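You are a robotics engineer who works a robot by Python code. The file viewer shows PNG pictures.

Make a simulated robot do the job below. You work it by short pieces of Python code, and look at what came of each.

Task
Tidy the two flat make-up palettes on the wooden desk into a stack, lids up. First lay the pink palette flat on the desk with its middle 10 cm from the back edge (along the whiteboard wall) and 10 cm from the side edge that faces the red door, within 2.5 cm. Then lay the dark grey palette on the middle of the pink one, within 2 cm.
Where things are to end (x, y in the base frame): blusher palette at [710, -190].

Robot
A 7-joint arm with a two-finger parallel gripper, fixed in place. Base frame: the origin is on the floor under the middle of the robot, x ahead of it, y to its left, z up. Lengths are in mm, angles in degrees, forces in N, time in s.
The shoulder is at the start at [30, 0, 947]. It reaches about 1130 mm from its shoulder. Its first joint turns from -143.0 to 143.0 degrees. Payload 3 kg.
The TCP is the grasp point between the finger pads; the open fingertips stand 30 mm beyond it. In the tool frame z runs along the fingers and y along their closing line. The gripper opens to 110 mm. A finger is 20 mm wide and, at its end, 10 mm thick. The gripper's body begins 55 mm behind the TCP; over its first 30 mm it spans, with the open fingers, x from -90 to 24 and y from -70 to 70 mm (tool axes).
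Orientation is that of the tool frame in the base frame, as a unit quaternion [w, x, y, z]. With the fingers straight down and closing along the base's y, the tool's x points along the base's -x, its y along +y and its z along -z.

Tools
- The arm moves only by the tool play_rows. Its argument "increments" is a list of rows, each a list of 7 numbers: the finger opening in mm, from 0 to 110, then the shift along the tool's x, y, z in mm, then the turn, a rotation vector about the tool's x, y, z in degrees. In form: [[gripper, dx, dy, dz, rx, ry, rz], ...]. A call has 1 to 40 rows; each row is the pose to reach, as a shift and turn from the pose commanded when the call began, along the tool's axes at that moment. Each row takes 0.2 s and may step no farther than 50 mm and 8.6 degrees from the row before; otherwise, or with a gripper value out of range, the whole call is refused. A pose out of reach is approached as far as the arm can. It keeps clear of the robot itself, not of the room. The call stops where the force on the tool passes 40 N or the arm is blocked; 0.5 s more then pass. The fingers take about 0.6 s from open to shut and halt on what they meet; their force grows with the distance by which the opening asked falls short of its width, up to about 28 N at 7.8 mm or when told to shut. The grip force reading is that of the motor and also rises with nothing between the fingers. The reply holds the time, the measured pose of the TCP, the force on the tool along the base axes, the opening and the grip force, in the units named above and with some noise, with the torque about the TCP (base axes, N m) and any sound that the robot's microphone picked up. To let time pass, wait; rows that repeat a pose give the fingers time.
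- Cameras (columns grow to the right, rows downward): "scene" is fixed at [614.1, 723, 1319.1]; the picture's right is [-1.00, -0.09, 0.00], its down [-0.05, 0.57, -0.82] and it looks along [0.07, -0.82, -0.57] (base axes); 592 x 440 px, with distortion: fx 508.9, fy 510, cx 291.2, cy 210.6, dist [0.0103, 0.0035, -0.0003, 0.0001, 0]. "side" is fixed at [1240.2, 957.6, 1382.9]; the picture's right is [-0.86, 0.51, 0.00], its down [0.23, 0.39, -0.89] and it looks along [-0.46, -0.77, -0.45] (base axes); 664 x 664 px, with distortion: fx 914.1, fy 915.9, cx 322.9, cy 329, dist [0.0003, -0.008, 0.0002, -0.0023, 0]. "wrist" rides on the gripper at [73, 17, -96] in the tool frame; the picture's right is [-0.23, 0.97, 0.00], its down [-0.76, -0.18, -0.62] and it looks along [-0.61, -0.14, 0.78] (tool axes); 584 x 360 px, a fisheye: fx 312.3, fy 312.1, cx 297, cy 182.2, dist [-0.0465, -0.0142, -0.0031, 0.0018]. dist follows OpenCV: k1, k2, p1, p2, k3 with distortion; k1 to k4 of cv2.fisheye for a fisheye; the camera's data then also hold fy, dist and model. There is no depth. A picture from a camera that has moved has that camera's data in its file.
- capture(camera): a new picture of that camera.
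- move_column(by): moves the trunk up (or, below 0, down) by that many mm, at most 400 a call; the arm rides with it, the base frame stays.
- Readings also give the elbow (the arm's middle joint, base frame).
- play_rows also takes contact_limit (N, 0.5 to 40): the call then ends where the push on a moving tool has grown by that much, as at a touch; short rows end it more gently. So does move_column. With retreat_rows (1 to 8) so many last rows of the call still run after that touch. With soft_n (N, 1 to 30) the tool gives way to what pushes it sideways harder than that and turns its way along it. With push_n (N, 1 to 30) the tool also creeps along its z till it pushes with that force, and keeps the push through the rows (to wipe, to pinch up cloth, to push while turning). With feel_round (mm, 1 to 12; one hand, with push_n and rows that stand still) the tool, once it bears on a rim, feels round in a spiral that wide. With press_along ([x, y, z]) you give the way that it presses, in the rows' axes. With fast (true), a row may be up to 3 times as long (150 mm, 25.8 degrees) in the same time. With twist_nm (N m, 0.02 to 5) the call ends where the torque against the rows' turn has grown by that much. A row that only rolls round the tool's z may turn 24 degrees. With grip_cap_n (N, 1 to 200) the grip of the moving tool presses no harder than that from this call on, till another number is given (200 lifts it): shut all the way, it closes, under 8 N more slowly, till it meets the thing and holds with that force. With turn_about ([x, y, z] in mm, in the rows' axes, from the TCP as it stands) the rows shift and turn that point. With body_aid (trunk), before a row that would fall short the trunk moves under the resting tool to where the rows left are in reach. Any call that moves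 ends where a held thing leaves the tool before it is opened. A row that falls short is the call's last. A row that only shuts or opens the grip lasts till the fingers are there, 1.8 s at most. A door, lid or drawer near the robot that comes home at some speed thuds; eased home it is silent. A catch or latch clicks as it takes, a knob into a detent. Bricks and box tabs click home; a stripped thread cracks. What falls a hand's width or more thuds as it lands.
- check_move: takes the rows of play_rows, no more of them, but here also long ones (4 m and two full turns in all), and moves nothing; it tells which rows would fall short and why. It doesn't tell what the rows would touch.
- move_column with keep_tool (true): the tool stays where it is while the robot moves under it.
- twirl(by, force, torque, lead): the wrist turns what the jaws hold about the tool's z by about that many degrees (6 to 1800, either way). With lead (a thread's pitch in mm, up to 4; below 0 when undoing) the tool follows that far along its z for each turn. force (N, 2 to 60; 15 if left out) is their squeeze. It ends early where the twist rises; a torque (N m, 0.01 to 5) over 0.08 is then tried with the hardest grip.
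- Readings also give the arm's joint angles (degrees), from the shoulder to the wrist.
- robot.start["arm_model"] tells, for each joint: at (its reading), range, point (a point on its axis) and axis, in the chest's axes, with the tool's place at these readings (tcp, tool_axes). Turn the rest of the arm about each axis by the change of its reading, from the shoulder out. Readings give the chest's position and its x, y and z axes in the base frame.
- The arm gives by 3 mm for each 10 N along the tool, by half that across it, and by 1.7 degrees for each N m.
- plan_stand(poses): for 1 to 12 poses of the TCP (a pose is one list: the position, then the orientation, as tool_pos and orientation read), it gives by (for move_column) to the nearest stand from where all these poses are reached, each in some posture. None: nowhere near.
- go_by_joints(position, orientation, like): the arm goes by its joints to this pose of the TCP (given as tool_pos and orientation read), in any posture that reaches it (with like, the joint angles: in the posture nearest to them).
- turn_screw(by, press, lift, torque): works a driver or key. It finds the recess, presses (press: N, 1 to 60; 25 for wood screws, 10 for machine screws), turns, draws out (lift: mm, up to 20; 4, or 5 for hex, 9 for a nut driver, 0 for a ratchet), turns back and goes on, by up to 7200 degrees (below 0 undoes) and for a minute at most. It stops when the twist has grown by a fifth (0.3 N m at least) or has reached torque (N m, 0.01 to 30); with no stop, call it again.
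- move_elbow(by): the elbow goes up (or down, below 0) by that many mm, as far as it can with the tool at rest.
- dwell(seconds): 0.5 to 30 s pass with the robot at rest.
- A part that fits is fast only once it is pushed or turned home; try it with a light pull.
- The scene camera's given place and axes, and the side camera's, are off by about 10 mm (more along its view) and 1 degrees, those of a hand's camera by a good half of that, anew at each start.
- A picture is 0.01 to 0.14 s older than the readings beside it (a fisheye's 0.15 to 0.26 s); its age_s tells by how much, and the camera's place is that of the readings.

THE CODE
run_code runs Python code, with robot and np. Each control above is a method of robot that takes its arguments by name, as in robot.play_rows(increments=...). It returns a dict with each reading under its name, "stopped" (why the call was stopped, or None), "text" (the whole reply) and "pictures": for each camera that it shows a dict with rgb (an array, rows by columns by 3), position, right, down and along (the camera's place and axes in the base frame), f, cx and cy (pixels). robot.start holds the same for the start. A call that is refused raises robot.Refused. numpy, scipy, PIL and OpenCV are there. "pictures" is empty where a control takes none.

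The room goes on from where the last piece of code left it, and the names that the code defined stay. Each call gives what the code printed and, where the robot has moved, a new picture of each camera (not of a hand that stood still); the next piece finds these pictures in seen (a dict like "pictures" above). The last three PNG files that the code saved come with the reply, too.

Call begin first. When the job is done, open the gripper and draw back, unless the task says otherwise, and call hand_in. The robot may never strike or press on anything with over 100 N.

Request:
begin()

```text
The code runs in /workdir/runs/start0.
time: 0.0
tool_pos: [539.1, 69.8, 1047.6]
orientation: [0.001, 0.001, 1.0, 0.0]
contact_force: [-0.1, 0.5, 0.7]
ft_torque: [-0.03, -0.04, -0.01]
finger_gap: 110.2
gripper_force: 0.1
joint angles: [-13.5, 8.5, 6.1, 22.8, -12.3, 21.0, 13.8]
elbow: [351.7, 21.6, 1426.6]
trunk travel left (down, up): [-325.0, 165.0]
chest position: [0.8, -0.4, 1029.6]
chest axes: [[1.0, 0.0002, -0.0005], [-0.0002, 1.0, 0.0], [0.0005, 0.0, 1.0]]
at 0 s; pictures: scene, wrist, side
```

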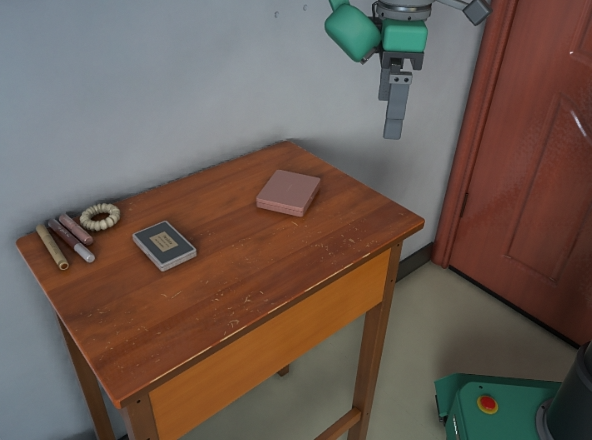

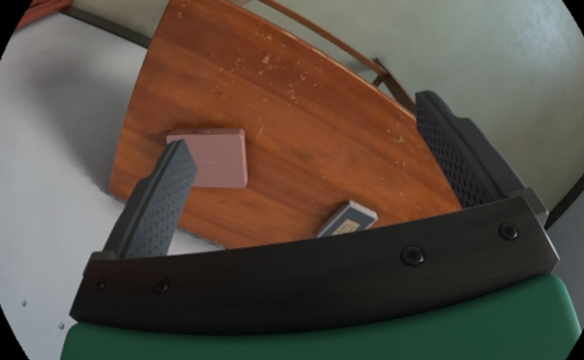

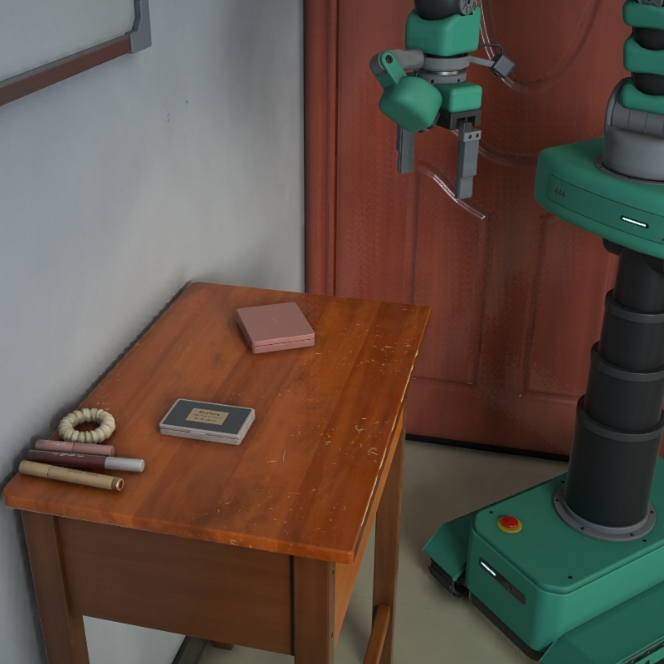

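```python
import cv2, pprint
from PIL import Image
s=robot.start
for k,v in s.items():
    if k!='pictures': print(k, v if k!='text' else '')
for k,p in s['pictures'].items():
    print(k,{a:b for a,b in p.items() if a!='rgb'})
def up(p,name,box=None,f=3):
    im=Image.fromarray(p['rgb'])
    if box: im=im.crop(box)
    im=im.resize((int(im.width*f),int(im.height*f)),Image.BICUBIC); im.save(name)
up(s['pictures']['scene'],'a.png',(0,110,440,420),3)
up(s['pictures']['side'],'b.png',(0,260,450,580),3)
up(s['pictures']['wrist'],'c.png',None,2)
```

```text
stopped None
text 
time 0.0
tool_pos [539.1, 69.8, 1047.6]
orientation [0.001, 0.001, 1.0, 0.0]
contact_force [-0.1, 0.5, 0.7]
ft_torque [-0.03, -0.04, -0.01]
finger_gap 110.2
gripper_force 0.1
joint angles [-13.5, 8.5, 6.1, 22.8, -12.3, 21.0, 13.8]
elbow [351.7, 21.6, 1426.6]
trunk travel left (down, up) [-325.0, 165.0]
chest position [0.8, -0.4, 1029.6]
chest axes [[1.0, 0.0002, -0.0005], [-0.0002, 1.0, 0.0], [0.0005, 0.0, 1.0]]
arm_model {'at': [-13.52, 8.54, 6.06, 22.83, -12.26, 21.02, 13.82], 'range': [[-141.0, 141.0], [-24.0, 37.0], [-36.0, 36.0], [-17.0, 37.0], [-164.0, 164.0], [-39.0, 39.0], [-172.0, 172.0]], 'point': [[29.5, 0.0, -83.5], [60.3, 7.4, 141.5], [122.4, 14.6, 271.0], [349.5, 22.8, 397.3], [411.8, 38.2, 364.7], [538.5, 69.3, 215.6], [538.5, 69.3, 155.6]], 'axis': [[0.0005, 0.0, -1.0], [-0.7015, 2.9168, -0.0004], [1.7538, 0.4217, -0.8638], [-0.562, 3.8874, 0.7565], [0.8659, 0.2132, -0.4524], [-0.7176, 2.9129, -0.0007], [0.0005, -0.0001, -1.0]], 'slides': [False, False, False, False, False, False, False], 'tcp': [538.6, 69.3, 20.6], 'tool_axes': [[-1.0, -0.0003, -0.0005], [-0.0003, 1.0, -0.0001], [0.0005, -0.0001, -1.0]]}
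scene {'position': array([ 614.1,  723. , 1319.1]), 'right': array([-0.996 , -0.0891,  0.    ]), 'down': array([-0.0506,  0.5657, -0.8231]), 'along': array([ 0.0733, -0.8198, -0.5679]), 'f': 508.9, 'cx': 291.2, 'cy': 210.6, 'fy': 510.0, 'dist': array([ 0.0103,  0.0035, -0.0003,  0.0001,  0.    ]), 'model': 'radial', 'age_s': 0.127}
wrist {'position': array([ 468.2,   86. , 1143.3]), 'right': array([2.255e-01, 9.743e-01, 9.000e-04]), 'down': array([ 0.7616, -0.1769,  0.6234]), 'along': array([ 0.6075, -0.1399, -0.7819]), 'f': 312.3, 'cx': 297.0, 'cy': 182.2, 'fy': 312.1, 'dist': array([-0.0465, -0.0142, -0.0031,  0.0018]), 'model': 'fisheye', 'age_s': 0.195}
side {'position': array([1240.2,  957.6, 1382.9]), 'right': array([-0.8588,  0.5123,  0.    ]), 'down': array([ 0.2326,  0.3899, -0.891 ]), 'along': array([-0.4565, -0.7652, -0.454 ]), 'f': 914.1, 'cx': 322.9, 'cy': 329.0, 'fy': 915.9, 'dist': array([ 0.0003, -0.008 ,  0.0002, -0.0023,  0.    ]), 'model': 'radial', 'age_s': 0.126}
at 0 s; pictures: a.png, b.png, c.png
```

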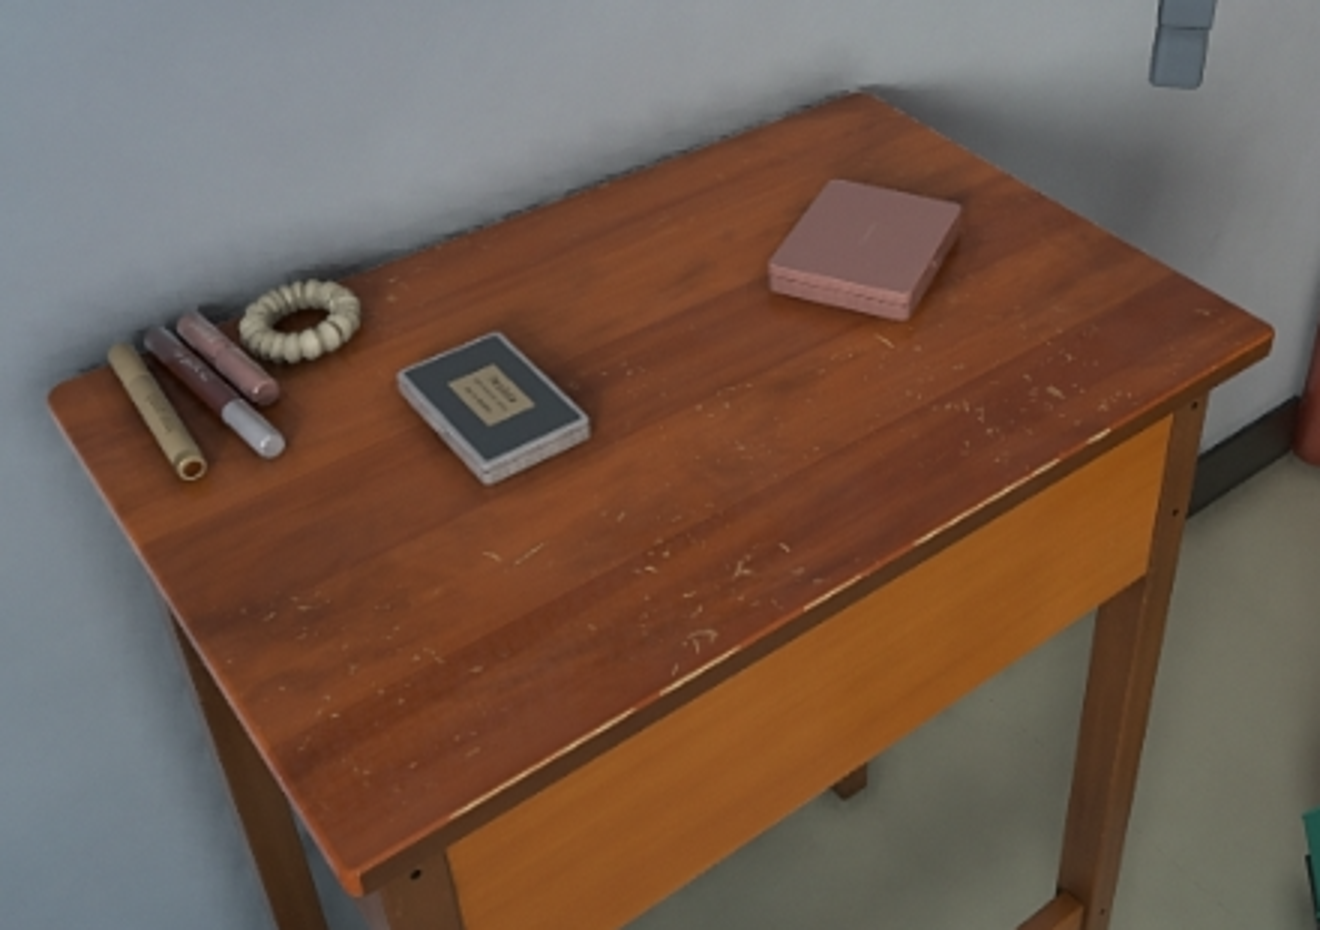

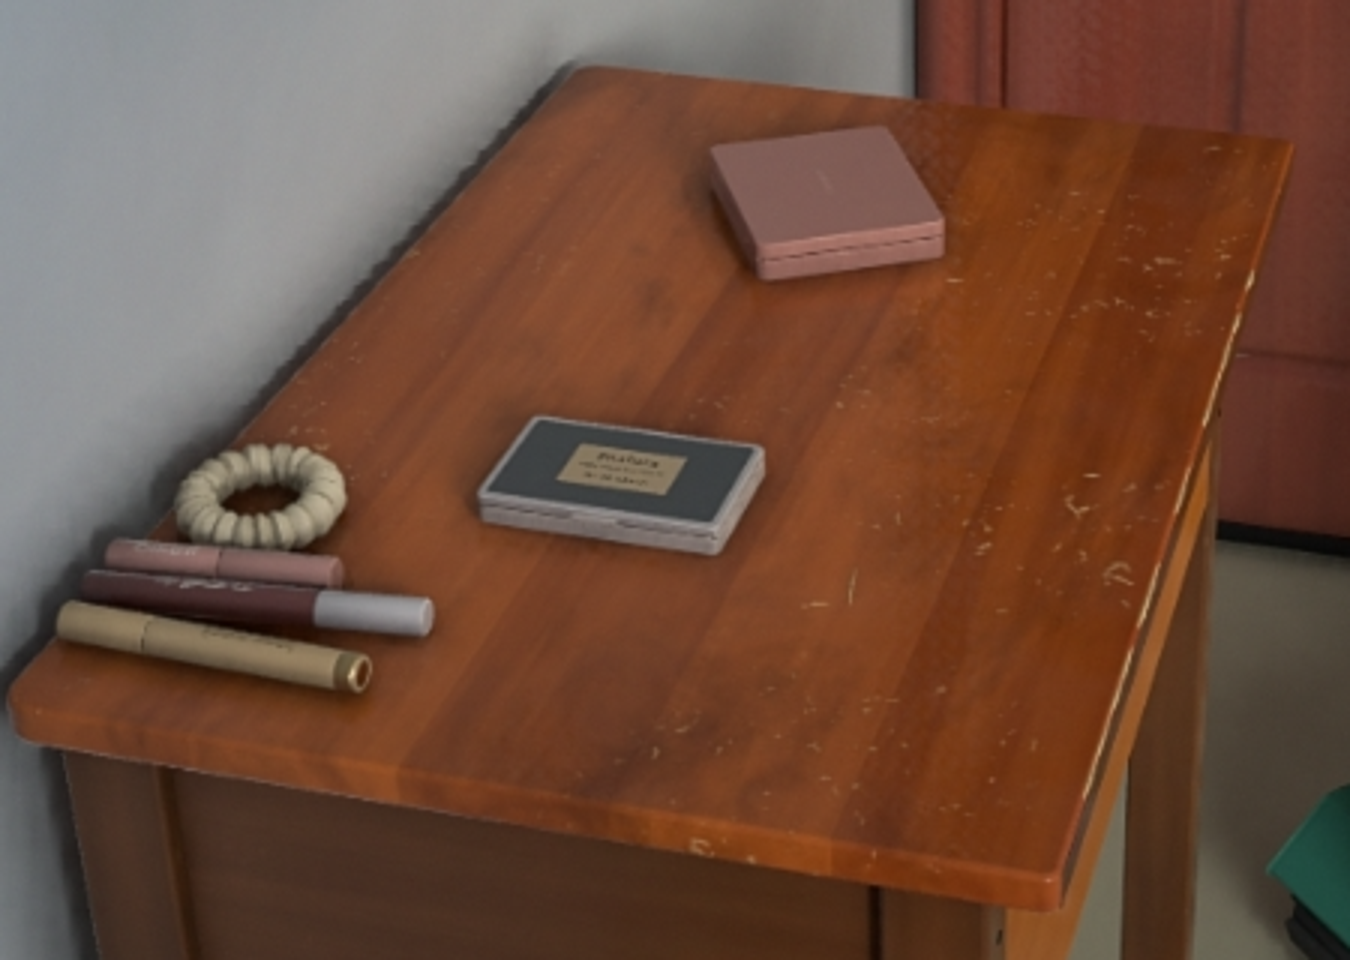

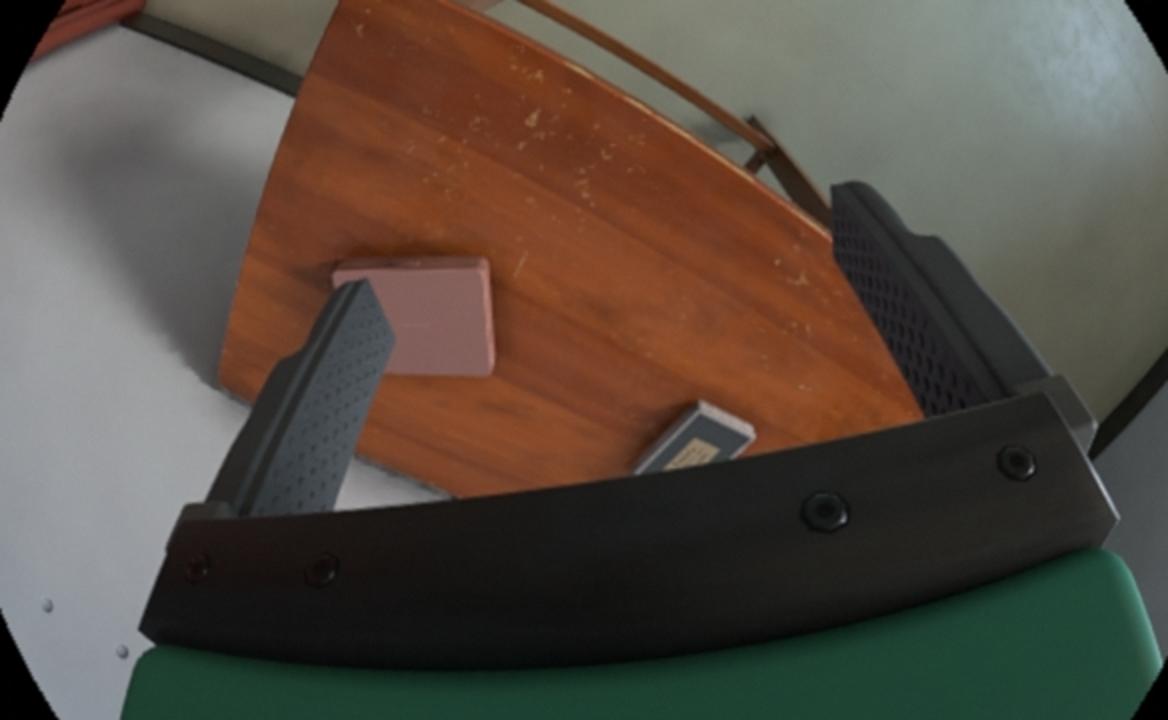

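```python
from scipy.spatial.transform import Rotation as Rot
from scipy.optimize import least_squares
def KD(p): return np.array([[p['f'],0,p['cx']],[0,p['fy'],p['cy']],[0,0,1.]]), np.array(p['dist'],float)
def Rc(p):
    M=np.array([p['right'],p['down'],p['along']],float).T
    u,_,vt=np.linalg.svd(M); return u@vt
def ray(p,uv):
    K,D=KD(p); a=np.array(uv,float).reshape(-1,1,2)
    n=(cv2.fisheye.undistortPoints(a,K,D) if p['model']=='fisheye' else cv2.undistortPoints(a,K,D)).reshape(-1,2)
    d=np.c_[n,np.ones(len(n))]@Rc(p).T
    d/=np.linalg.norm(d,axis=1)[:,None]
    return d
def proj(p,X):
    K,D=KD(p); X=np.array(X,float).reshape(-1,3)
    c=((X-p['position'])@Rc(p)).reshape(-1,1,3)
    z=np.zeros(3)
    uv=(cv2.fisheye.projectPoints(c,z,z,K,D)[0] if p['model']=='fisheye' else cv2.projectPoints(c,z,z,K,D)[0])
    return uv.reshape(-1,2)
def onz(p,uv,z):
    d=ray(p,uv); o=np.array(p['position']); t=(z-o[2])/d[:,2]
    return o+d*t[:,None]
def tri(obs):
    A=np.zeros((3,3));b=np.zeros(3);L=[]
    for p,uv in obs:
        d=ray(p,uv)[0];o=np.array(p['position']);M=np.eye(3)-np.outer(d,d);A+=M;b+=M@o;L.append((M,o))
    X=np.linalg.solve(A,b)
    return X,[round(float(np.linalg.norm(M@(X-o))),1) for M,o in L]
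np.set_printoptions(precision=1,suppress=True)
P0=s['pictures']; sc,sd,wr=P0['scene'],P0['side'],P0['wrist']
A=lambda x,y:((x+.5)/3-.5,(y+.5)/3-.5+110)
B=lambda x,y:((x+.5)/3-.5,(y+.5)/3-.5+260)
C=lambda x,y:((x+.5)/2-.5,(y+.5)/2-.5)
pts={'desk_back_door':[(sc,A(868,88)),(sd,B(580,63)),(wr,C(218,384))],
'desk_front_door':[(sc,A(1278,328)),(sd,B(1296,141))],
'desk_front_far':[(sc,A(350,880)),(sd,B(1058,880))],
'desk_back_far':[(sc,A(44,390)),(sd,B(-2,705))],
'pink1':[(sc,A(833,178)),(sd,B(709,146))],
'pink2':[(sc,A(964,203)),(sd,B(886,124)),(wr,C(333,270))],
'pink3':[(sc,A(911,294)),(sd,B(945,219)),(wr,C(483,267))],
'pink4':[(sc,A(766,266)),(sd,B(759,249)),(wr,C(489,376))],
'g1':[(sc,A(499,330)),(sd,B(535,415))],
'g2':[(sc,A(590,418)),(sd,B(766,446)),(wr,C(700,405))],
'g3':[(sc,A(485,466)),(sd,B(719,529)),(wr,C(753,438))],
'g4':[(sc,A(395,373)),(sd,B(476,494))]}
for k,o in pts.items():
    print(k,*tri(o), tri(o[:2])[0])
```

```text
desk_back_door [ 712.8 -340.5  769.5] [12.9, 3.6, 12.1] [ 714.9 -346.9  772.5]
desk_front_door [433.6 -64.3 767. ] [2.6, 2.6] [433.6 -64.3 767. ]
desk_front_far [856.6 370.2 780.1] [1.0, 1.0] [856.6 370.2 780.1]
desk_back_far [1132.8   98.5  789.5] [8.0, 8.0] [1132.8   98.5  789.5]
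pink1 [ 721.9 -167.9  795.8] [5.8, 5.8] [ 721.9 -167.9  795.8]
pink2 [ 628.9 -143.7  791.1] [10.0, 3.7, 11.0] [ 632.2 -147.8  793.6]
pink3 [656.2 -37.2 790.7] [9.0, 3.8, 11.0] [659.9 -40.9 792.9]
pink4 [746.7 -61.6 788.9] [10.5, 2.0, 9.0] [751.  -56.  796.3]
g1 [896.1  24.6 795.1] [6.2, 6.2] [896.1  24.6 795.1]
g2 [819.9  89.9 784.3] [11.4, 0.3, 11.3] [824.8  95.7 793.6]
g3 [865.4 133.1 784.7] [10.7, 2.7, 8.4] [868.8 141.6 795. ]
g4 [940.9  72.6 797.4] [5.8, 5.8] [940.9  72.6 797.4]
at 0 s; pictures: none, as the robot has not moved
```

```python
def Rpsi(psi):
    a=np.radians(psi); return np.array([[-np.cos(a),-np.sin(a),0],[-np.sin(a),np.cos(a),0],[0,0,-1.]]).T
def q2R(q): return Rot.from_quat([q[1],q[2],q[3],q[0]]).as_matrix()
def R2q(R):
    x,y,z,w=Rot.from_matrix(R).as_quat(); return [float(w),float(x),float(y),float(z)]
ST={'p':np.array(s['tool_pos']),'R':q2R(s['orientation']),'g':110.0,'last':s}
def mkrows(p,R,g=None,step=30,astep=6,hold=0):
    g=ST['g'] if g is None else g
    d=ST['R'].T@(np.array(p,float)-ST['p']); rv=Rot.from_matrix(ST['R'].T@R).as_rotvec(degrees=True)
    n=int(max(1,np.ceil(np.linalg.norm(d)/step),np.ceil(np.linalg.norm(rv)/astep)))
    rows=[[float(g)]+list(map(float,d*i/n))+list(map(float,rv*i/n)) for i in range(1,n+1)]
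    return rows+[rows[-1]]*hold
def show(r):
    R=q2R(r['orientation'])
    print('stop',r['stopped'],'| pos',r['tool_pos'],'psi %.1f'%np.degrees(np.arctan2(-R[1,0],-R[0,0])),'z',np.round(R[:,2],3).tolist(),'F',r['contact_force'],'T',r['ft_torque'],'gap',r['finger_gap'],'gf',r['gripper_force'],'J',r['joint angles'],'elbow',r['elbow'], r.get('sound',''))
def sync(r):
    ST['p']=np.array(r['tool_pos']);ST['R']=q2R(r['orientation']);ST['last']=r
def mv(p,R,g=None,step=30,astep=6,hold=0,**kw):
    if np.isscalar(R): R=Rpsi(R)
    rows=mkrows(p,R,g,step,astep,hold)
    r=robot.play_rows(increments=rows,**kw)
    if g is not None: ST['g']=g
    sync(r); show(r); return r
# wall plane
n=np.array([-0.725,0.689,0]); w0=np.array([713,-345,0])
for uv in [(150,48),(135,52),(0,103),(148,0)]:
    d=ray(sd,uv)[0];o=sd['position'];t=(w0-o)@n/(d@n);print(uv,o+t*d)
for pp,ps in [([690,-102,950],75),([690,-102,805],75),([710,-190,805],45),([882,83,805],135),([882,83,805],-45)]:
    print(pp,ps,robot.check_move(increments=mkrows(pp,Rpsi(ps)))['text'])
print(robot.plan_stand(poses=[list(pp)+R2q(Rpsi(ps)) for pp,ps in [([690,-102,950],75),([690,-102,805],75),([710,-190,805],45),([882,83,805],135),([882,83,805],-45),([882,83,950],-45)]])['text'])
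```

```text
(150, 48) [ 781.8 -272.6 1156.3]
(135, 52) [ 816.7 -235.9 1159.8]
(0, 103) [1047.5    7.  1169. ]
(148, 0) [ 777.  -277.6 1217.7]
[690, -102, 950] 75 every row is in reach
[690, -102, 805] 75 every row is in reach
[710, -190, 805] 45 every row is in reach
[882, 83, 805] 135 would fall short: row 18, 19, 20, 21, 22, 23 (row 18: the arm can't take that pose from this posture; short by 11.0 mm and 3.0 degrees; no clear posture reaches the last pose from here; it does with the tool turned by [21.0, -21.0, 0.0] degrees about the base axes; with body_aid the robot looks for a place from which the rows are in reach)
[882, 83, 805] -45 would fall short: row 12, 13, 14, 15 (row 12: the arm can't take that pose from this posture; short by 18.0 mm and 2.0 degrees; no clear posture reaches the last pose from here; it does with the tool turned by [21.0, -21.0, 0.0] degrees about the base axes; with body_aid the robot looks for a place from which the rows are in reach)
by: None
at 0 s; pictures: scene, wrist, side
```

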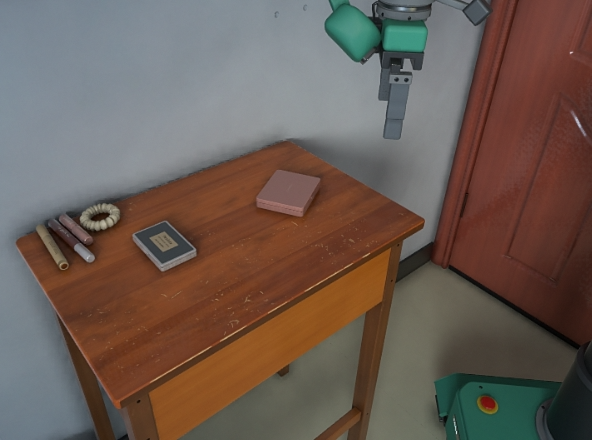

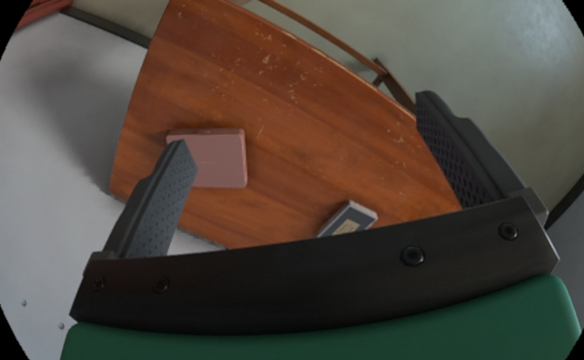

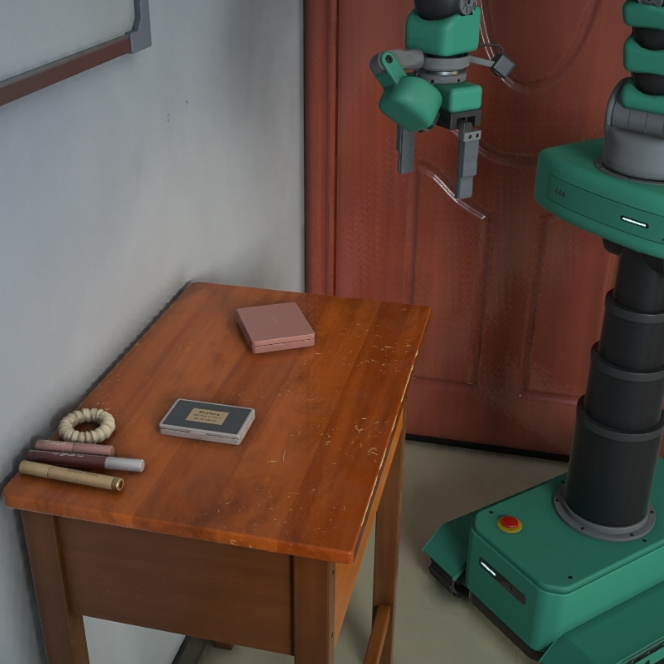

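```python
def Rlean(psi,lean):
    # lean about tool y ; positive: fingers point toward tool -x
    return Rpsi(psi)@Rot.from_euler('y',-lean,degrees=True).as_matrix()
for ps,le in [(-45,0),(-45,10),(-45,20),(-45,30),(135,0),(135,-10),(135,-20)]:
  for z in (805,860):
    R=Rlean(ps,le)
    r=robot.plan_stand(poses=[[882,83,z]+R2q(R)])
    print(ps,le,z,np.round(R[:,2],2).tolist(),r['text'])
for x in (840,860,870):
    print(x,robot.plan_stand(poses=[[x,83,805]+R2q(Rpsi(-45))])['text'])
```

```text
-45 0 805 [0.0, 0.0, -1.0] by: None
-45 0 860 [0.0, 0.0, -1.0] by: None
-45 10 805 [0.12, -0.12, -0.98] by: None
-45 10 860 [0.12, -0.12, -0.98] by: None
-45 20 805 [0.24, -0.24, -0.94] by: None
-45 20 860 [0.24, -0.24, -0.94] by: None
-45 30 805 [0.35, -0.35, -0.87] by: None
-45 30 860 [0.35, -0.35, -0.87] by: None
135 0 805 [0.0, 0.0, -1.0] by: None
135 0 860 [0.0, 0.0, -1.0] by: None
135 -10 805 [0.12, -0.12, -0.98] by: None
135 -10 860 [0.12, -0.12, -0.98] by: None
135 -20 805 [0.24, -0.24, -0.94] by: None
135 -20 860 [0.24, -0.24, -0.94] by: None
840 by: None
860 by: None
870 by: None
at 0 s; pictures: scene, wrist, side
```

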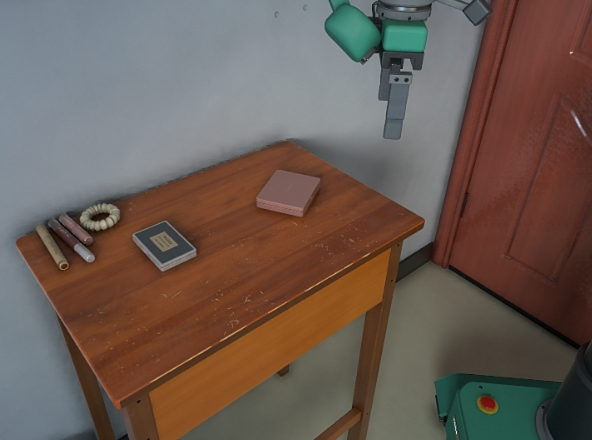

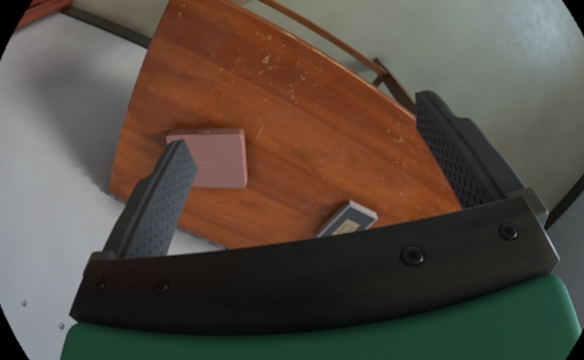

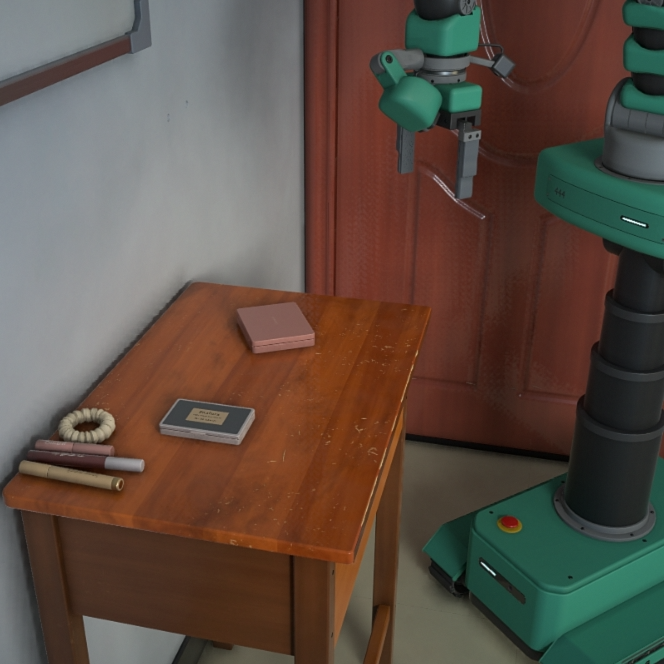

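```python
print(robot.plan_stand(poses=[[690,-102,805]+R2q(Rpsi(75))])['text'])
for x in (700,750,780,800,820):
    print(x,robot.plan_stand(poses=[[x,83,805]+R2q(Rpsi(-45))])['text'], robot.check_move(increments=mkrows([x,83,805],Rpsi(-45)))['text'][:300])
for le in (5,10,15,20,25,30,40):
    R=Rot.from_euler('y',-le,degrees=True).as_matrix()@Rpsi(-45)
    print('lean +x',le,robot.plan_stand(poses=[[882,83,805]+R2q(R)])['text'], robot.check_move(increments=mkrows([882,83,805],R))['text'][:300])
for le in (10,20,30,40,45,50):
    R=Rlean(-45,le)
    print('lean toolY',le,robot.plan_stand(poses=[[882,83,805]+R2q(R)])['text'], robot.check_move(increments=mkrows([882,83,805],R))['text'][:300])
```

```text
by: 0.0
700 by: 0.0 every row is in reach
750 by: 0.0 every row is in reach
780 by: 0.0 every row is in reach
800 by: None every row is in reach
820 by: None would fall short: row 13 (row 13: the arm can't take that pose from this posture; short by 28.0 mm and 3.0 degrees; no clear posture reaches the last pose from here; it does with the tool turned by [11.0, -11.0, 0.0] degrees about the base axes; with body_aid the robot looks for a place from which t
lean +x 5 by: None would fall short: row 13, 14, 15 (row 13: the arm can't take that pose from this posture; short by 25.0 mm and 3.0 degrees; no clear posture reaches the last pose from here; it does with the tool turned by [21.0, -21.0, 2.0] degrees about the base axes; with body_aid the robot looks for a place from
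lean +x 10 by: None would fall short: row 14, 15 (row 14: the arm can't take that pose from this posture; short by 28.0 mm and 3.0 degrees; no clear posture reaches the last pose from here; it does with the tool turned by [10.0, -11.0, 2.0] degrees about the base axes; with body_aid the robot looks for a place from whi
lean +x 15 by: None would fall short: row 15 (row 15: the arm can't take that pose from this posture; short by 30.0 mm and 3.0 degrees; no clear posture reaches the last pose from here; it does with the tool turned by [10.0, -11.0, 3.0] degrees about the base axes; with body_aid the robot looks for a place from which t
lean +x 20 by: None every row is in reach
lean +x 25 by: 0.0 every row is in reach
lean +x 30 by: 0.0 every row is in reach
lean +x 40 by: 0.0 every row is in reach
lean toolY 10 by: None would fall short: row 13, 14, 15 (row 13: the arm can't take that pose from this posture; short by 18.0 mm and 2.0 degrees; no clear posture reaches the last pose from here; it does with the tool turned by [0.0, -15.0, 2.0] degrees about the base axes; with body_aid the robot looks for a place from 
lean toolY 20 by: None would fall short: row 14, 15 (row 14: the arm can't take that pose from this posture; short by 15.0 mm and 2.0 degrees; no clear posture reaches the last pose from here; it does with the tool turned by [10.0, -10.0, 5.0] degrees about the base axes; with body_aid the robot looks for a place from whi
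lean toolY 30 by: None would fall short: row 15 (row 15: the arm can't take that pose from this posture; short by 17.0 mm and 2.0 degrees; no clear posture reaches the last pose from here; it does with the tool turned by [9.0, -9.0, 7.0] degrees about the base axes; with body_aid the robot looks for a place from which the
lean toolY 40 by: -100.0 every row is in reach
lean toolY 45 by: 0.0 every row is in reach
lean toolY 50 by: 0.0 every row is in reach
at 0 s; pictures: scene, wrist, side
```

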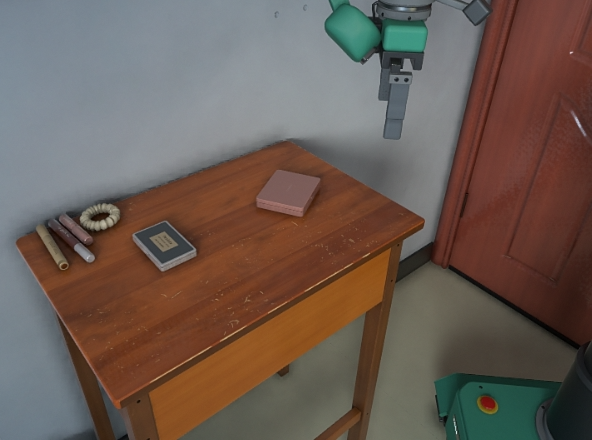

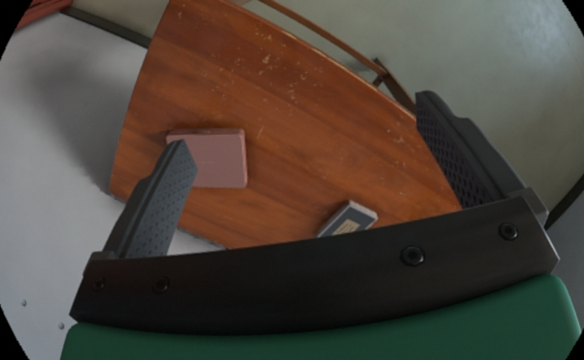

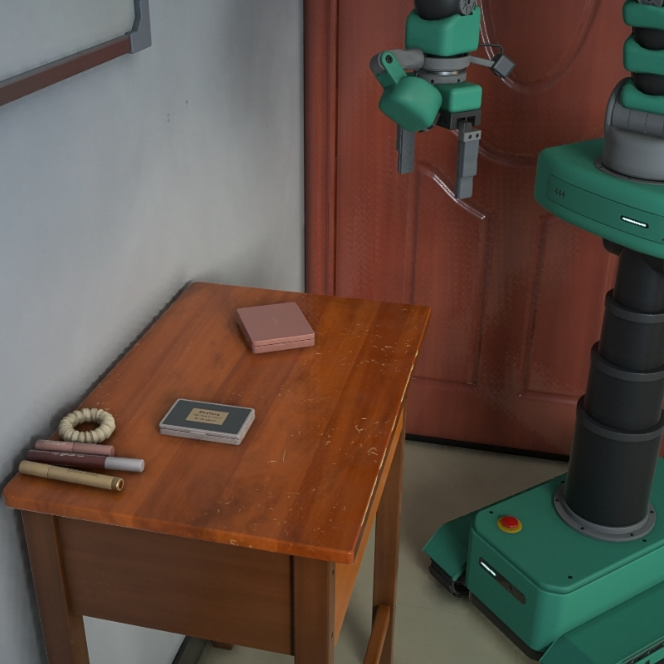

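```python
views=[]
def snap(name=None,f=2):
    robot.dwell(seconds=0.5)
    r=robot.capture(camera='wrist'); p=r['pictures']['wrist']; p=dict(p); p['tool_pos']=np.array(r['tool_pos']) if 'tool_pos' in r else ST['p'].copy(); p['tool_R']=q2R(r['orientation']) if 'orientation' in r else ST['R'].copy()
    views.append(p)
    if name: up(p,name,None,f)
    return p
mv([630,-90,930],0)
snap('a.png')
mv([660,-130,920],40)
snap('b.png')
mv([685,-122,900],75)
snap('c.png')
```

```text
stop None | pos [630.8, -90.7, 930.8] psi -0.1 z [0.002, -0.0, -1.0] F [0.6, 0.0, 0.4] T [0.01, -0.01, -0.04] gap 110.2 gf 0.1 J [-4.7, 15.7, 12.1, 18.1, -18.9, 19.8, -3.6] elbow [442.7, -83.4, 1321.1] 
stop None | pos [658.8, -130.3, 922.6] psi 40.3 z [-0.009, 0.001, -1.0] F [0.7, 0.2, 0.1] T [-0.02, -0.02, -0.01] gap 110.2 gf 0.1 J [-6.8, 17.9, 14.8, 14.4, -18.7, 22.1, -50.1] elbow [462.5, -94.5, 1292.6] 
stop None | pos [685.5, -119.9, 899.6] psi 74.9 z [0.003, 0.002, -1.0] F [0.3, -0.2, -0.2] T [-0.01, 0.01, -0.01] gap 110.2 gf 0.0 J [-7.1, 19.9, 13.6, 12.7, -14.3, 22.4, -86.1] elbow [484.5, -78.5, 1266.9]
at 8 s; pictures: scene, wrist, side, a.png, b.png, c.png
```

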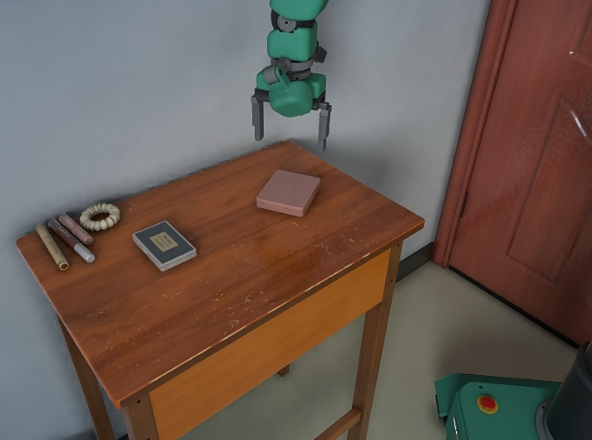

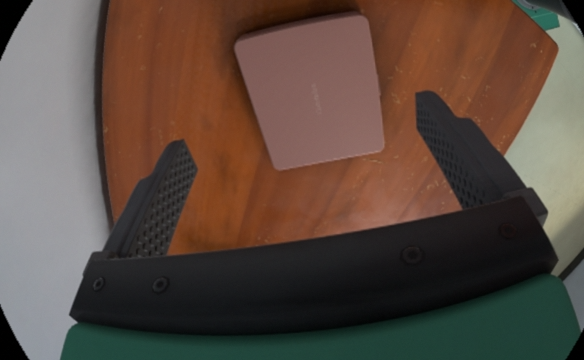

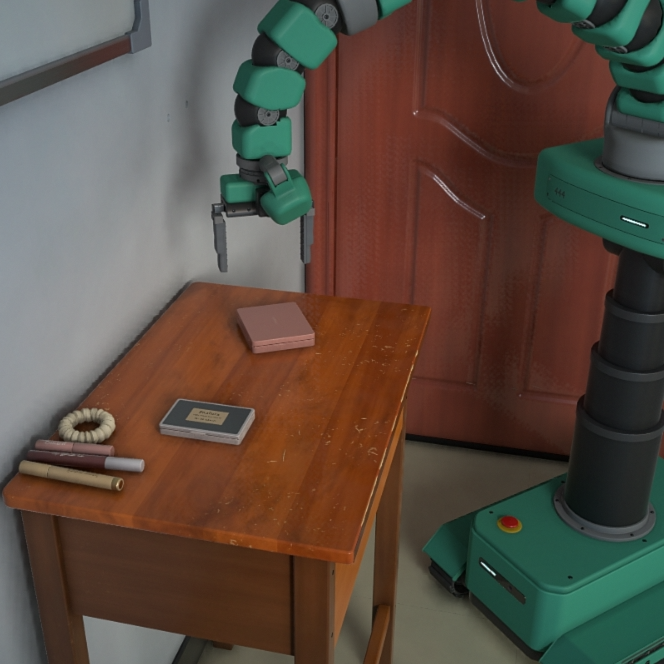

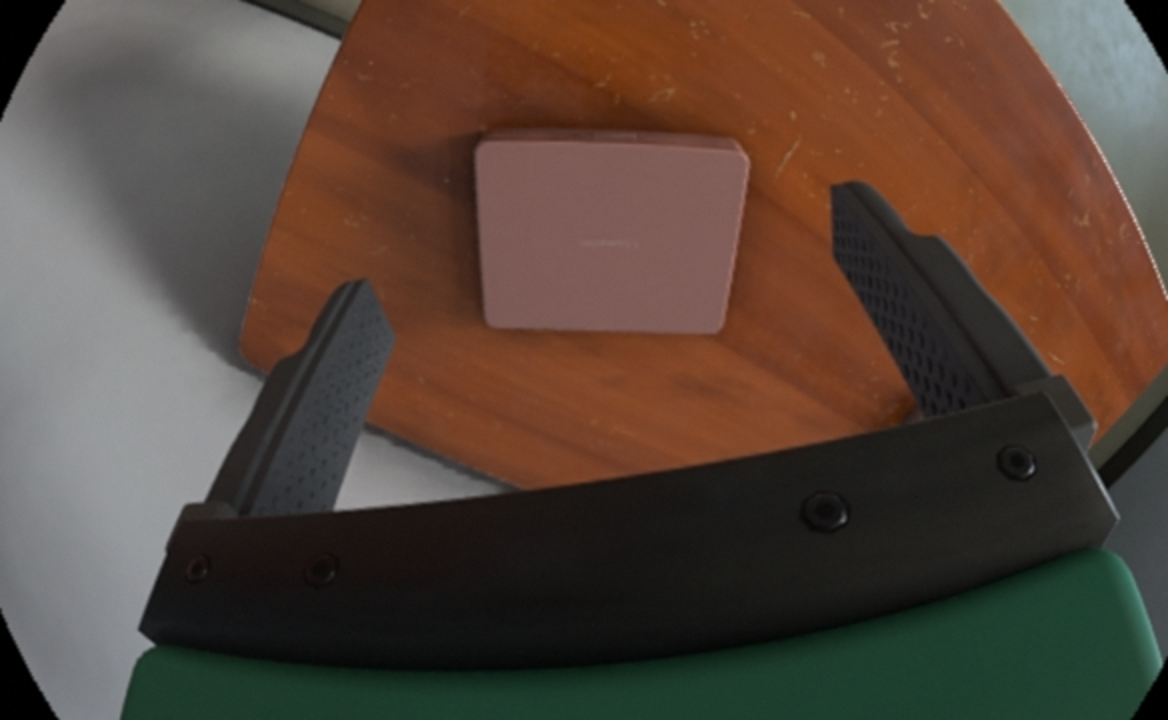

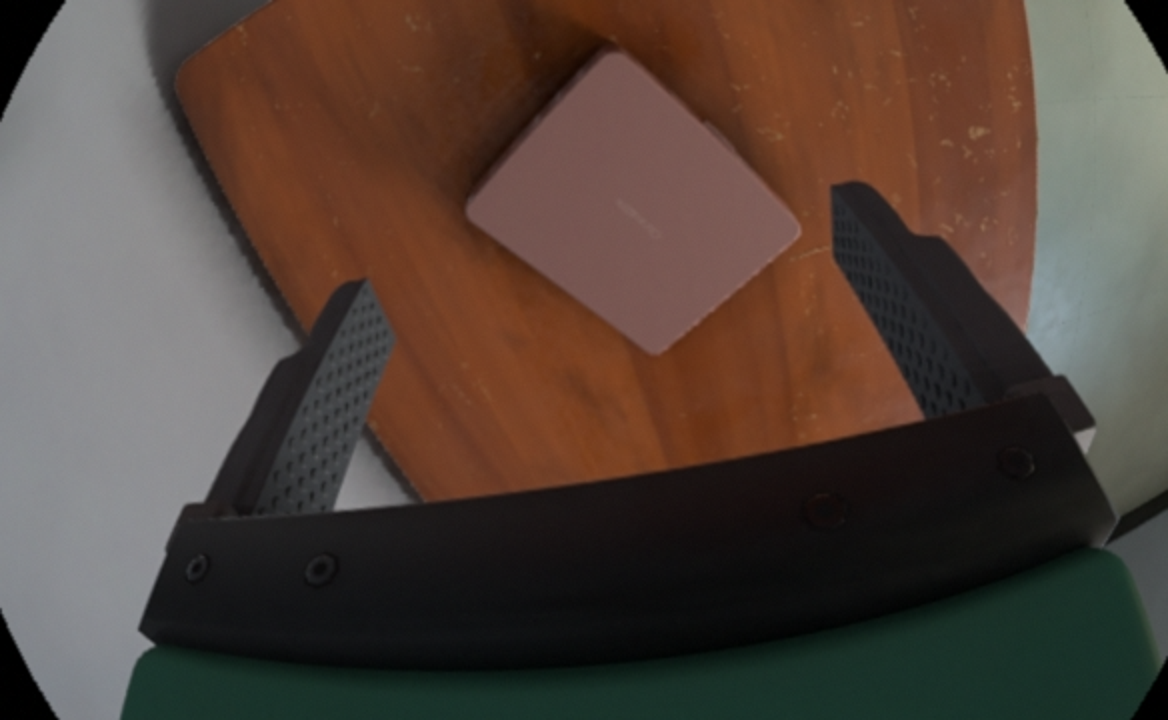

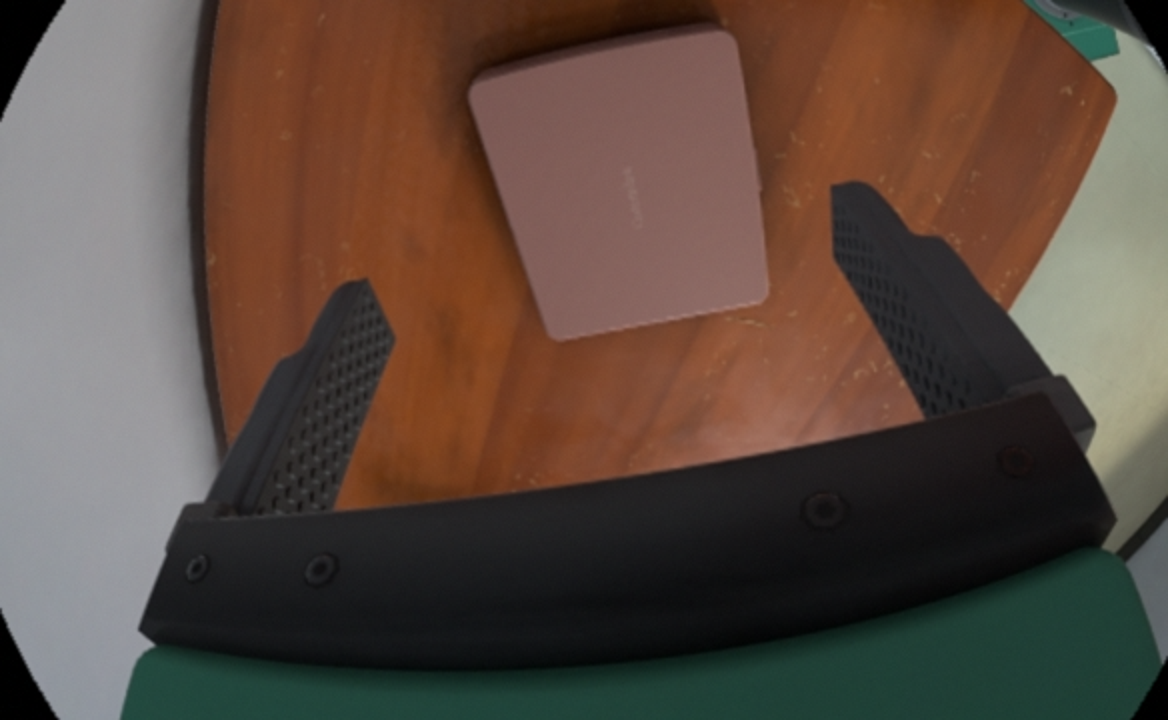

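```python
v0,v1,v2=views[:3]
print([k for k in v0.keys()], v0['tool_pos'], v0['position'])
obs={'pink1':[(v0,C(485,328)),(v1,C(462,211)),(v2,C(465,84)),(sc,A(833,178)),(sd,B(709,146))],
'pink2':[(v0,C(474,142)),(v1,C(617,45)),(v2,C(736,28)),(sc,A(964,203)),(sd,B(886,124))],
'pink3':[(v0,C(751,152)),(v1,C(805,231)),(v2,C(770,299)),(sc,A(911,294)),(sd,B(945,219))],
'pink4':[(v0,C(723,334)),(v1,C(655,358)),(v2,C(553,342)),(sc,A(766,266)),(sd,B(759,249))],
'logo':[(v0,C(609,243)),(v1,C(638,218)),(v2,C(633,198)),(sc,A(868,235)),(sd,B(824,181))],
'scr':[(v0,C(790,155)),(v1,C(812,253)),(v2,C(745,321)),(sc,A(884,341)),(wr,C(521,263))],
'dbd':[(v0,C(236,358)),(v1,C(170,72)),(wr,C(218,384)),(sc,A(868,88)),(sd,B(580,63))],
}
for k,o in obs.items(): print(k,*tri([x for x in o if x[0]['model']=='fisheye']))
wr['tool_pos']=np.array(s['tool_pos']); wr['tool_R']=q2R(s['orientation'])
for k in ['desk_front_door','desk_front_far','desk_back_far','g1','g2','g3','g4']: obs[k]=pts[k]
def adj(p,dx):
    q=dict(p); R=Rc(p)
    R2=R@Rot.from_rotvec(dx[3:6],degrees=True).as_matrix()
    q['position']=np.array(p['position'])+R@dx[:3]; q['right'],q['down'],q['along']=R2.T
    return q
def camid(p): return 0 if p['model']=='fisheye' else (1 if p['f']<600 else 2)
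def BA(obs):
    keys=list(obs); X0=np.array([tri(obs[k])[0] for k in keys])
    def f(x):
        c=x[:18].reshape(3,6); X=x[18:].reshape(-1,3); res=[]
        for k,P in zip(keys,X):
            for p,uv in obs[k]:
                res+=list((proj(adj(p,c[camid(p)]),P)[0]-uv)/1.0)
        sig=np.array([[3,3,3,.4,.4,.4],[7,7,12,.7,.7,.7],[7,7,12,.7,.7,.7]])
        return np.r_[res,(c/sig).ravel()]
    r=least_squares(f,np.r_[np.zeros(18),X0.ravel()],loss='soft_l1')
    c=r.x[:18].reshape(3,6); X=dict(zip(keys,r.x[18:].reshape(-1,3)))
    print('rms',np.sqrt(np.mean(r.fun**2))); print(np.round(c,2).tolist())
    return c,X
cal,X=BA(obs)
for k,v in X.items(): print(k,v)
pk=np.array([X['pink%d'%i] for i in (1,2,3,4)])
print(pk.mean(0),[np.linalg.norm(pk[i]-pk[(i+1)%4]) for i in range(4)])
d=(pk[2]-pk[1]+pk[3]-pk[0]); print(np.degrees(np.arctan2(d[1],d[0])))
d=(pk[0]-pk[1]+pk[3]-pk[2]); print(np.degrees(np.arctan2(d[1],d[0])))
```

```text
['position', 'right', 'down', 'along', 'f', 'cx', 'cy', 'fy', 'dist', 'model', 'age_s', 'rgb', 'tool_pos', 'tool_R'] [630.8 -90.7 930.8] [ 558.9  -74.9 1024.6]
pink1 [ 711.1 -165.3  782.6] [1.6, 0.8, 1.4]
pink2 [ 621.  -140.6  784.5] [1.6, 0.7, 1.9]
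pink3 [650.9 -31.7 782.2] [1.6, 0.7, 2.1]
pink4 [740.9 -55.  782.3] [1.7, 0.9, 1.7]
logo [681.3 -98.2 782.3] [1.2, 0.2, 1.3]
scr [664.  -10.7 762. ] [2.0, 0.5, 1.5, 1.1]
dbd [ 707.  -335.8  760.6] [1.4, 2.0, 1.5]
rms 0.5101585923364678
[[-2.28, 2.07, 0.42, -0.15, 0.08, -0.28], [4.64, 5.03, 20.06, -0.46, 0.25, -0.39], [-2.36, 0.04, -4.29, -0.07, 0.44, 0.52]]
pink1 [ 712.4 -165.7  787.7]
pink2 [ 623.8 -141.8  787.9]
pink3 [652.5 -34.8 787.4]
pink4 [741.4 -56.8 786.9]
logo [682.8 -99.8 787.4]
scr [665.8 -13.2 766.2]
dbd [ 707.2 -333.   768.4]
desk_front_door [431.9 -49.4 767.2]
desk_front_far [846.9 362.  765.1]
desk_back_far [1126.4   83.4  770.2]
g1 [886.2  17.9 782. ]
g2 [814.4  90.8 781.2]
g3 [859.1 133.6 781.2]
g4 [931.3  63.8 783.1]
[682.5 -99.8 787.5] [np.float64(91.80425904296098), np.float64(110.71484097307679), np.float64(91.57313281306662), np.float64(112.69293587931911)]
75.05978742398294
-14.51777760520229
at 8 s; pictures: none, as the robot has not moved
```

```python
mv([682.5,-99.8,835],75.2,step=15,hold=2)
p=snap()
def overlay(p,Xs,name,f=2,cal_=None,box=None):
    q=adj(p,cal[camid(p)])
    im=cv2.resize(p['rgb'],None,fx=f,fy=f,interpolation=cv2.INTER_CUBIC).copy()
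    for u in proj(q,Xs):
        cv2.drawMarker(im,(int(round((u[0]+.5)*f-.5)),int(round((u[1]+.5)*f-.5))),(0,255,0),cv2.MARKER_CROSS,9,1)
    I=Image.fromarray(im)
    if box: I=I.crop([b*f for b in box])
    I.save(name)
tips=[ST['p']+ST['R']@np.array([a,b,30]) for a in (-10,10) for b in (-55,55)]
overlay(p,list(pk)+tips,'a.png')
```

```text
stop None | pos [683.5, -100.4, 832.1] psi 75.5 z [-0.002, -0.007, -1.0] F [-0.1, -0.5, -1.2] T [0.02, 0.01, -0.01] gap 110.2 gf 0.0 J [-7.9, 21.6, 13.2, 13.7, -13.3, 19.6, -84.6] elbow [498.1, -67.4, 1221.6]
at 10 s; pictures: scene, wrist, side, a.png
```

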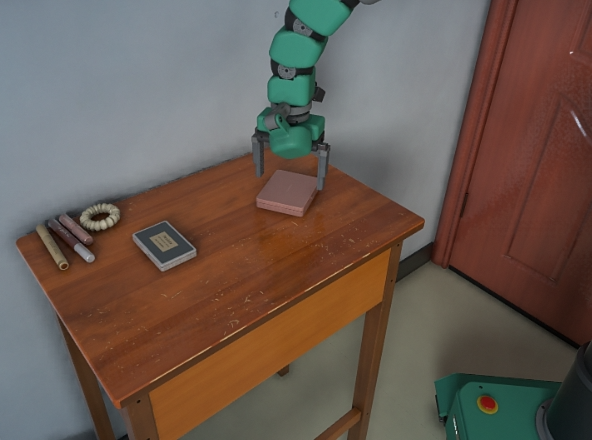

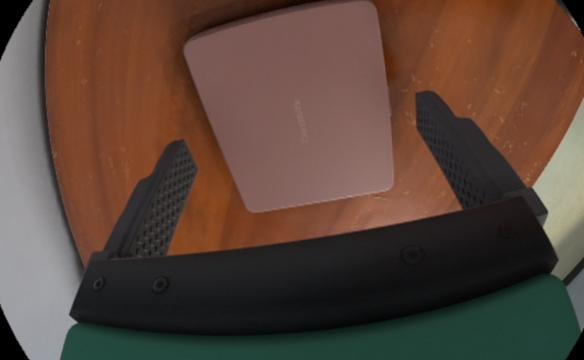

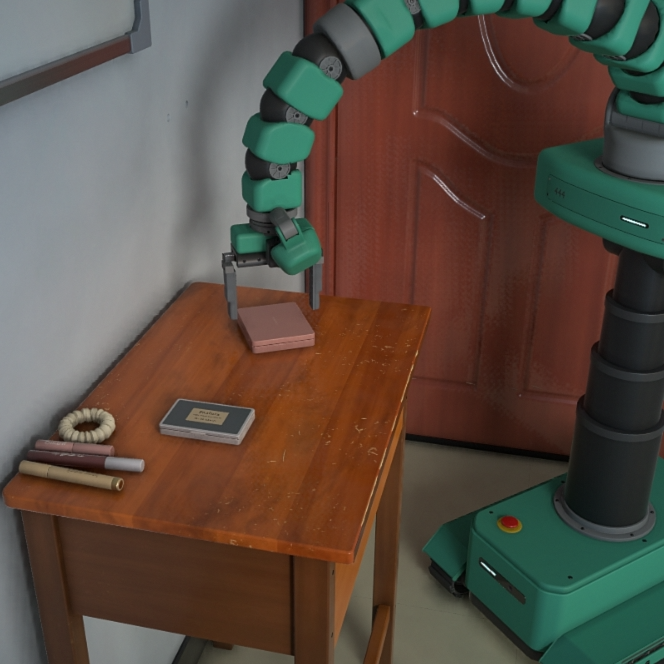

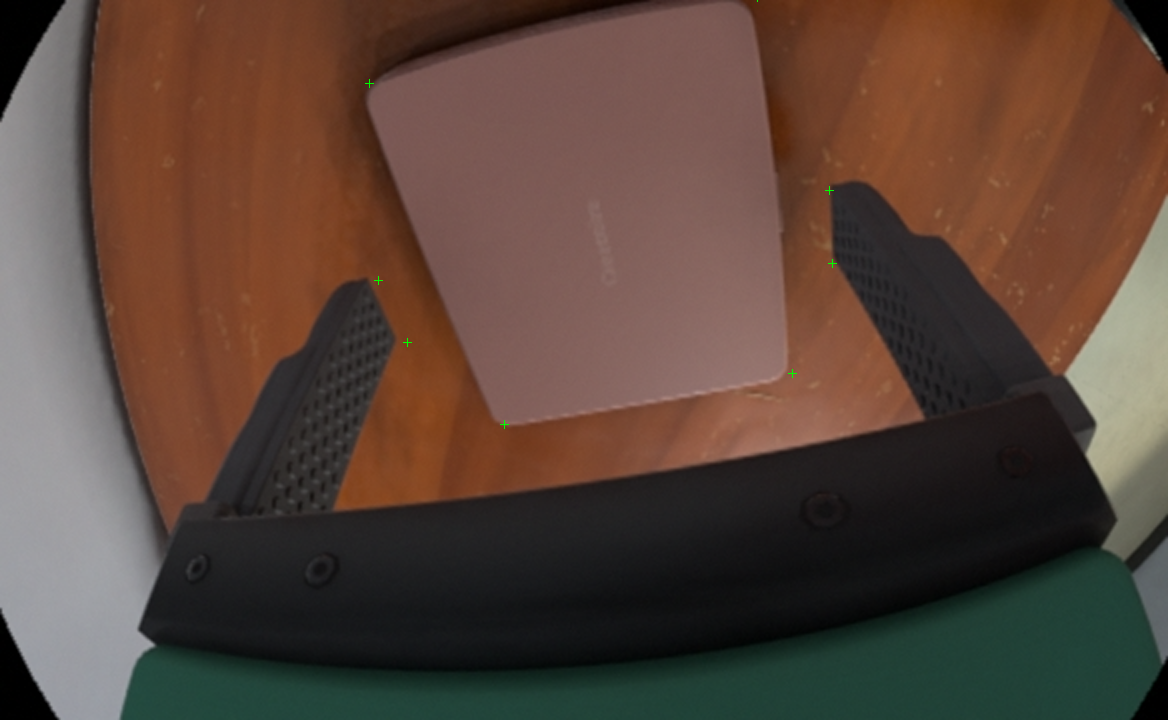

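```python
mv([682.5,-99.8,808],75.2,step=5,contact_limit=4)
r=robot.dwell(seconds=0.5); sync(r); show(r)
r=mv([682.5,-99.8,792],75.2,step=1.5,contact_limit=3)
print(r['text'])
```

```text
stop None | pos [681.6, -100.6, 808.8] psi 74.9 z [0.004, 0.001, -1.0] F [-0.1, 0.2, 0.6] T [-0.04, 0.02, -0.01] gap 110.2 gf 0.0 J [-8.0, 22.2, 13.5, 13.9, -12.4, 18.6, -85.1] elbow [500.7, -69.0, 1206.5] 
stop None | pos [681.6, -100.7, 808.9] psi 74.9 z [0.004, 0.001, -1.0] F [-0.7, 0.2, -0.8] T [0.01, -0.02, 0.01] gap 110.2 gf 0.0 J [-8.0, 22.2, 13.5, 13.9, -12.4, 18.6, -85.1] elbow [500.7, -69.0, 1206.5] 
stop stopped in row 9: the force on the tool changed by as much as was asked; the commanded pose now lies on the row's line, as far along as the tool got | pos [682.6, -99.6, 799.6] psi 74.9 z [0.004, 0.001, -1.0] F [0.6, 0.1, 0.1] T [0.0, 0.05, -0.04] gap 110.2 gf 0.1 J [-8.1, 22.6, 13.5, 13.7, -11.7, 18.5, -85.3] elbow [505.1, -66.2, 1198.3] 
time: 14.1
tool_pos: [682.6, -99.6, 799.6]
orientation: [0.002, -0.608, 0.794, -0.001]
contact_force: [0.6, 0.1, 0.1]
ft_torque: [0.0, 0.05, -0.04]
finger_gap: 110.2
gripper_force: 0.1
joint angles: [-8.1, 22.6, 13.5, 13.7, -11.7, 18.5, -85.3]
elbow: [505.1, -66.2, 1198.3]
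joints allow a turn about the tool's z of: [270.0, -80.0]
trunk travel left (down, up): [-325.0, 165.0]
chest position: [1.0, -0.4, 1029.6]
chest axes: [[1.0, 0.0, -0.0007], [0.0, 1.0, 0.0], [0.0007, 0.0, 1.0]]
stopped in row 9: the force on the tool changed by as much as was asked; the commanded pose now lies on the row's line, as far along as the tool got
at 14 s; pictures: scene, wrist, side
```

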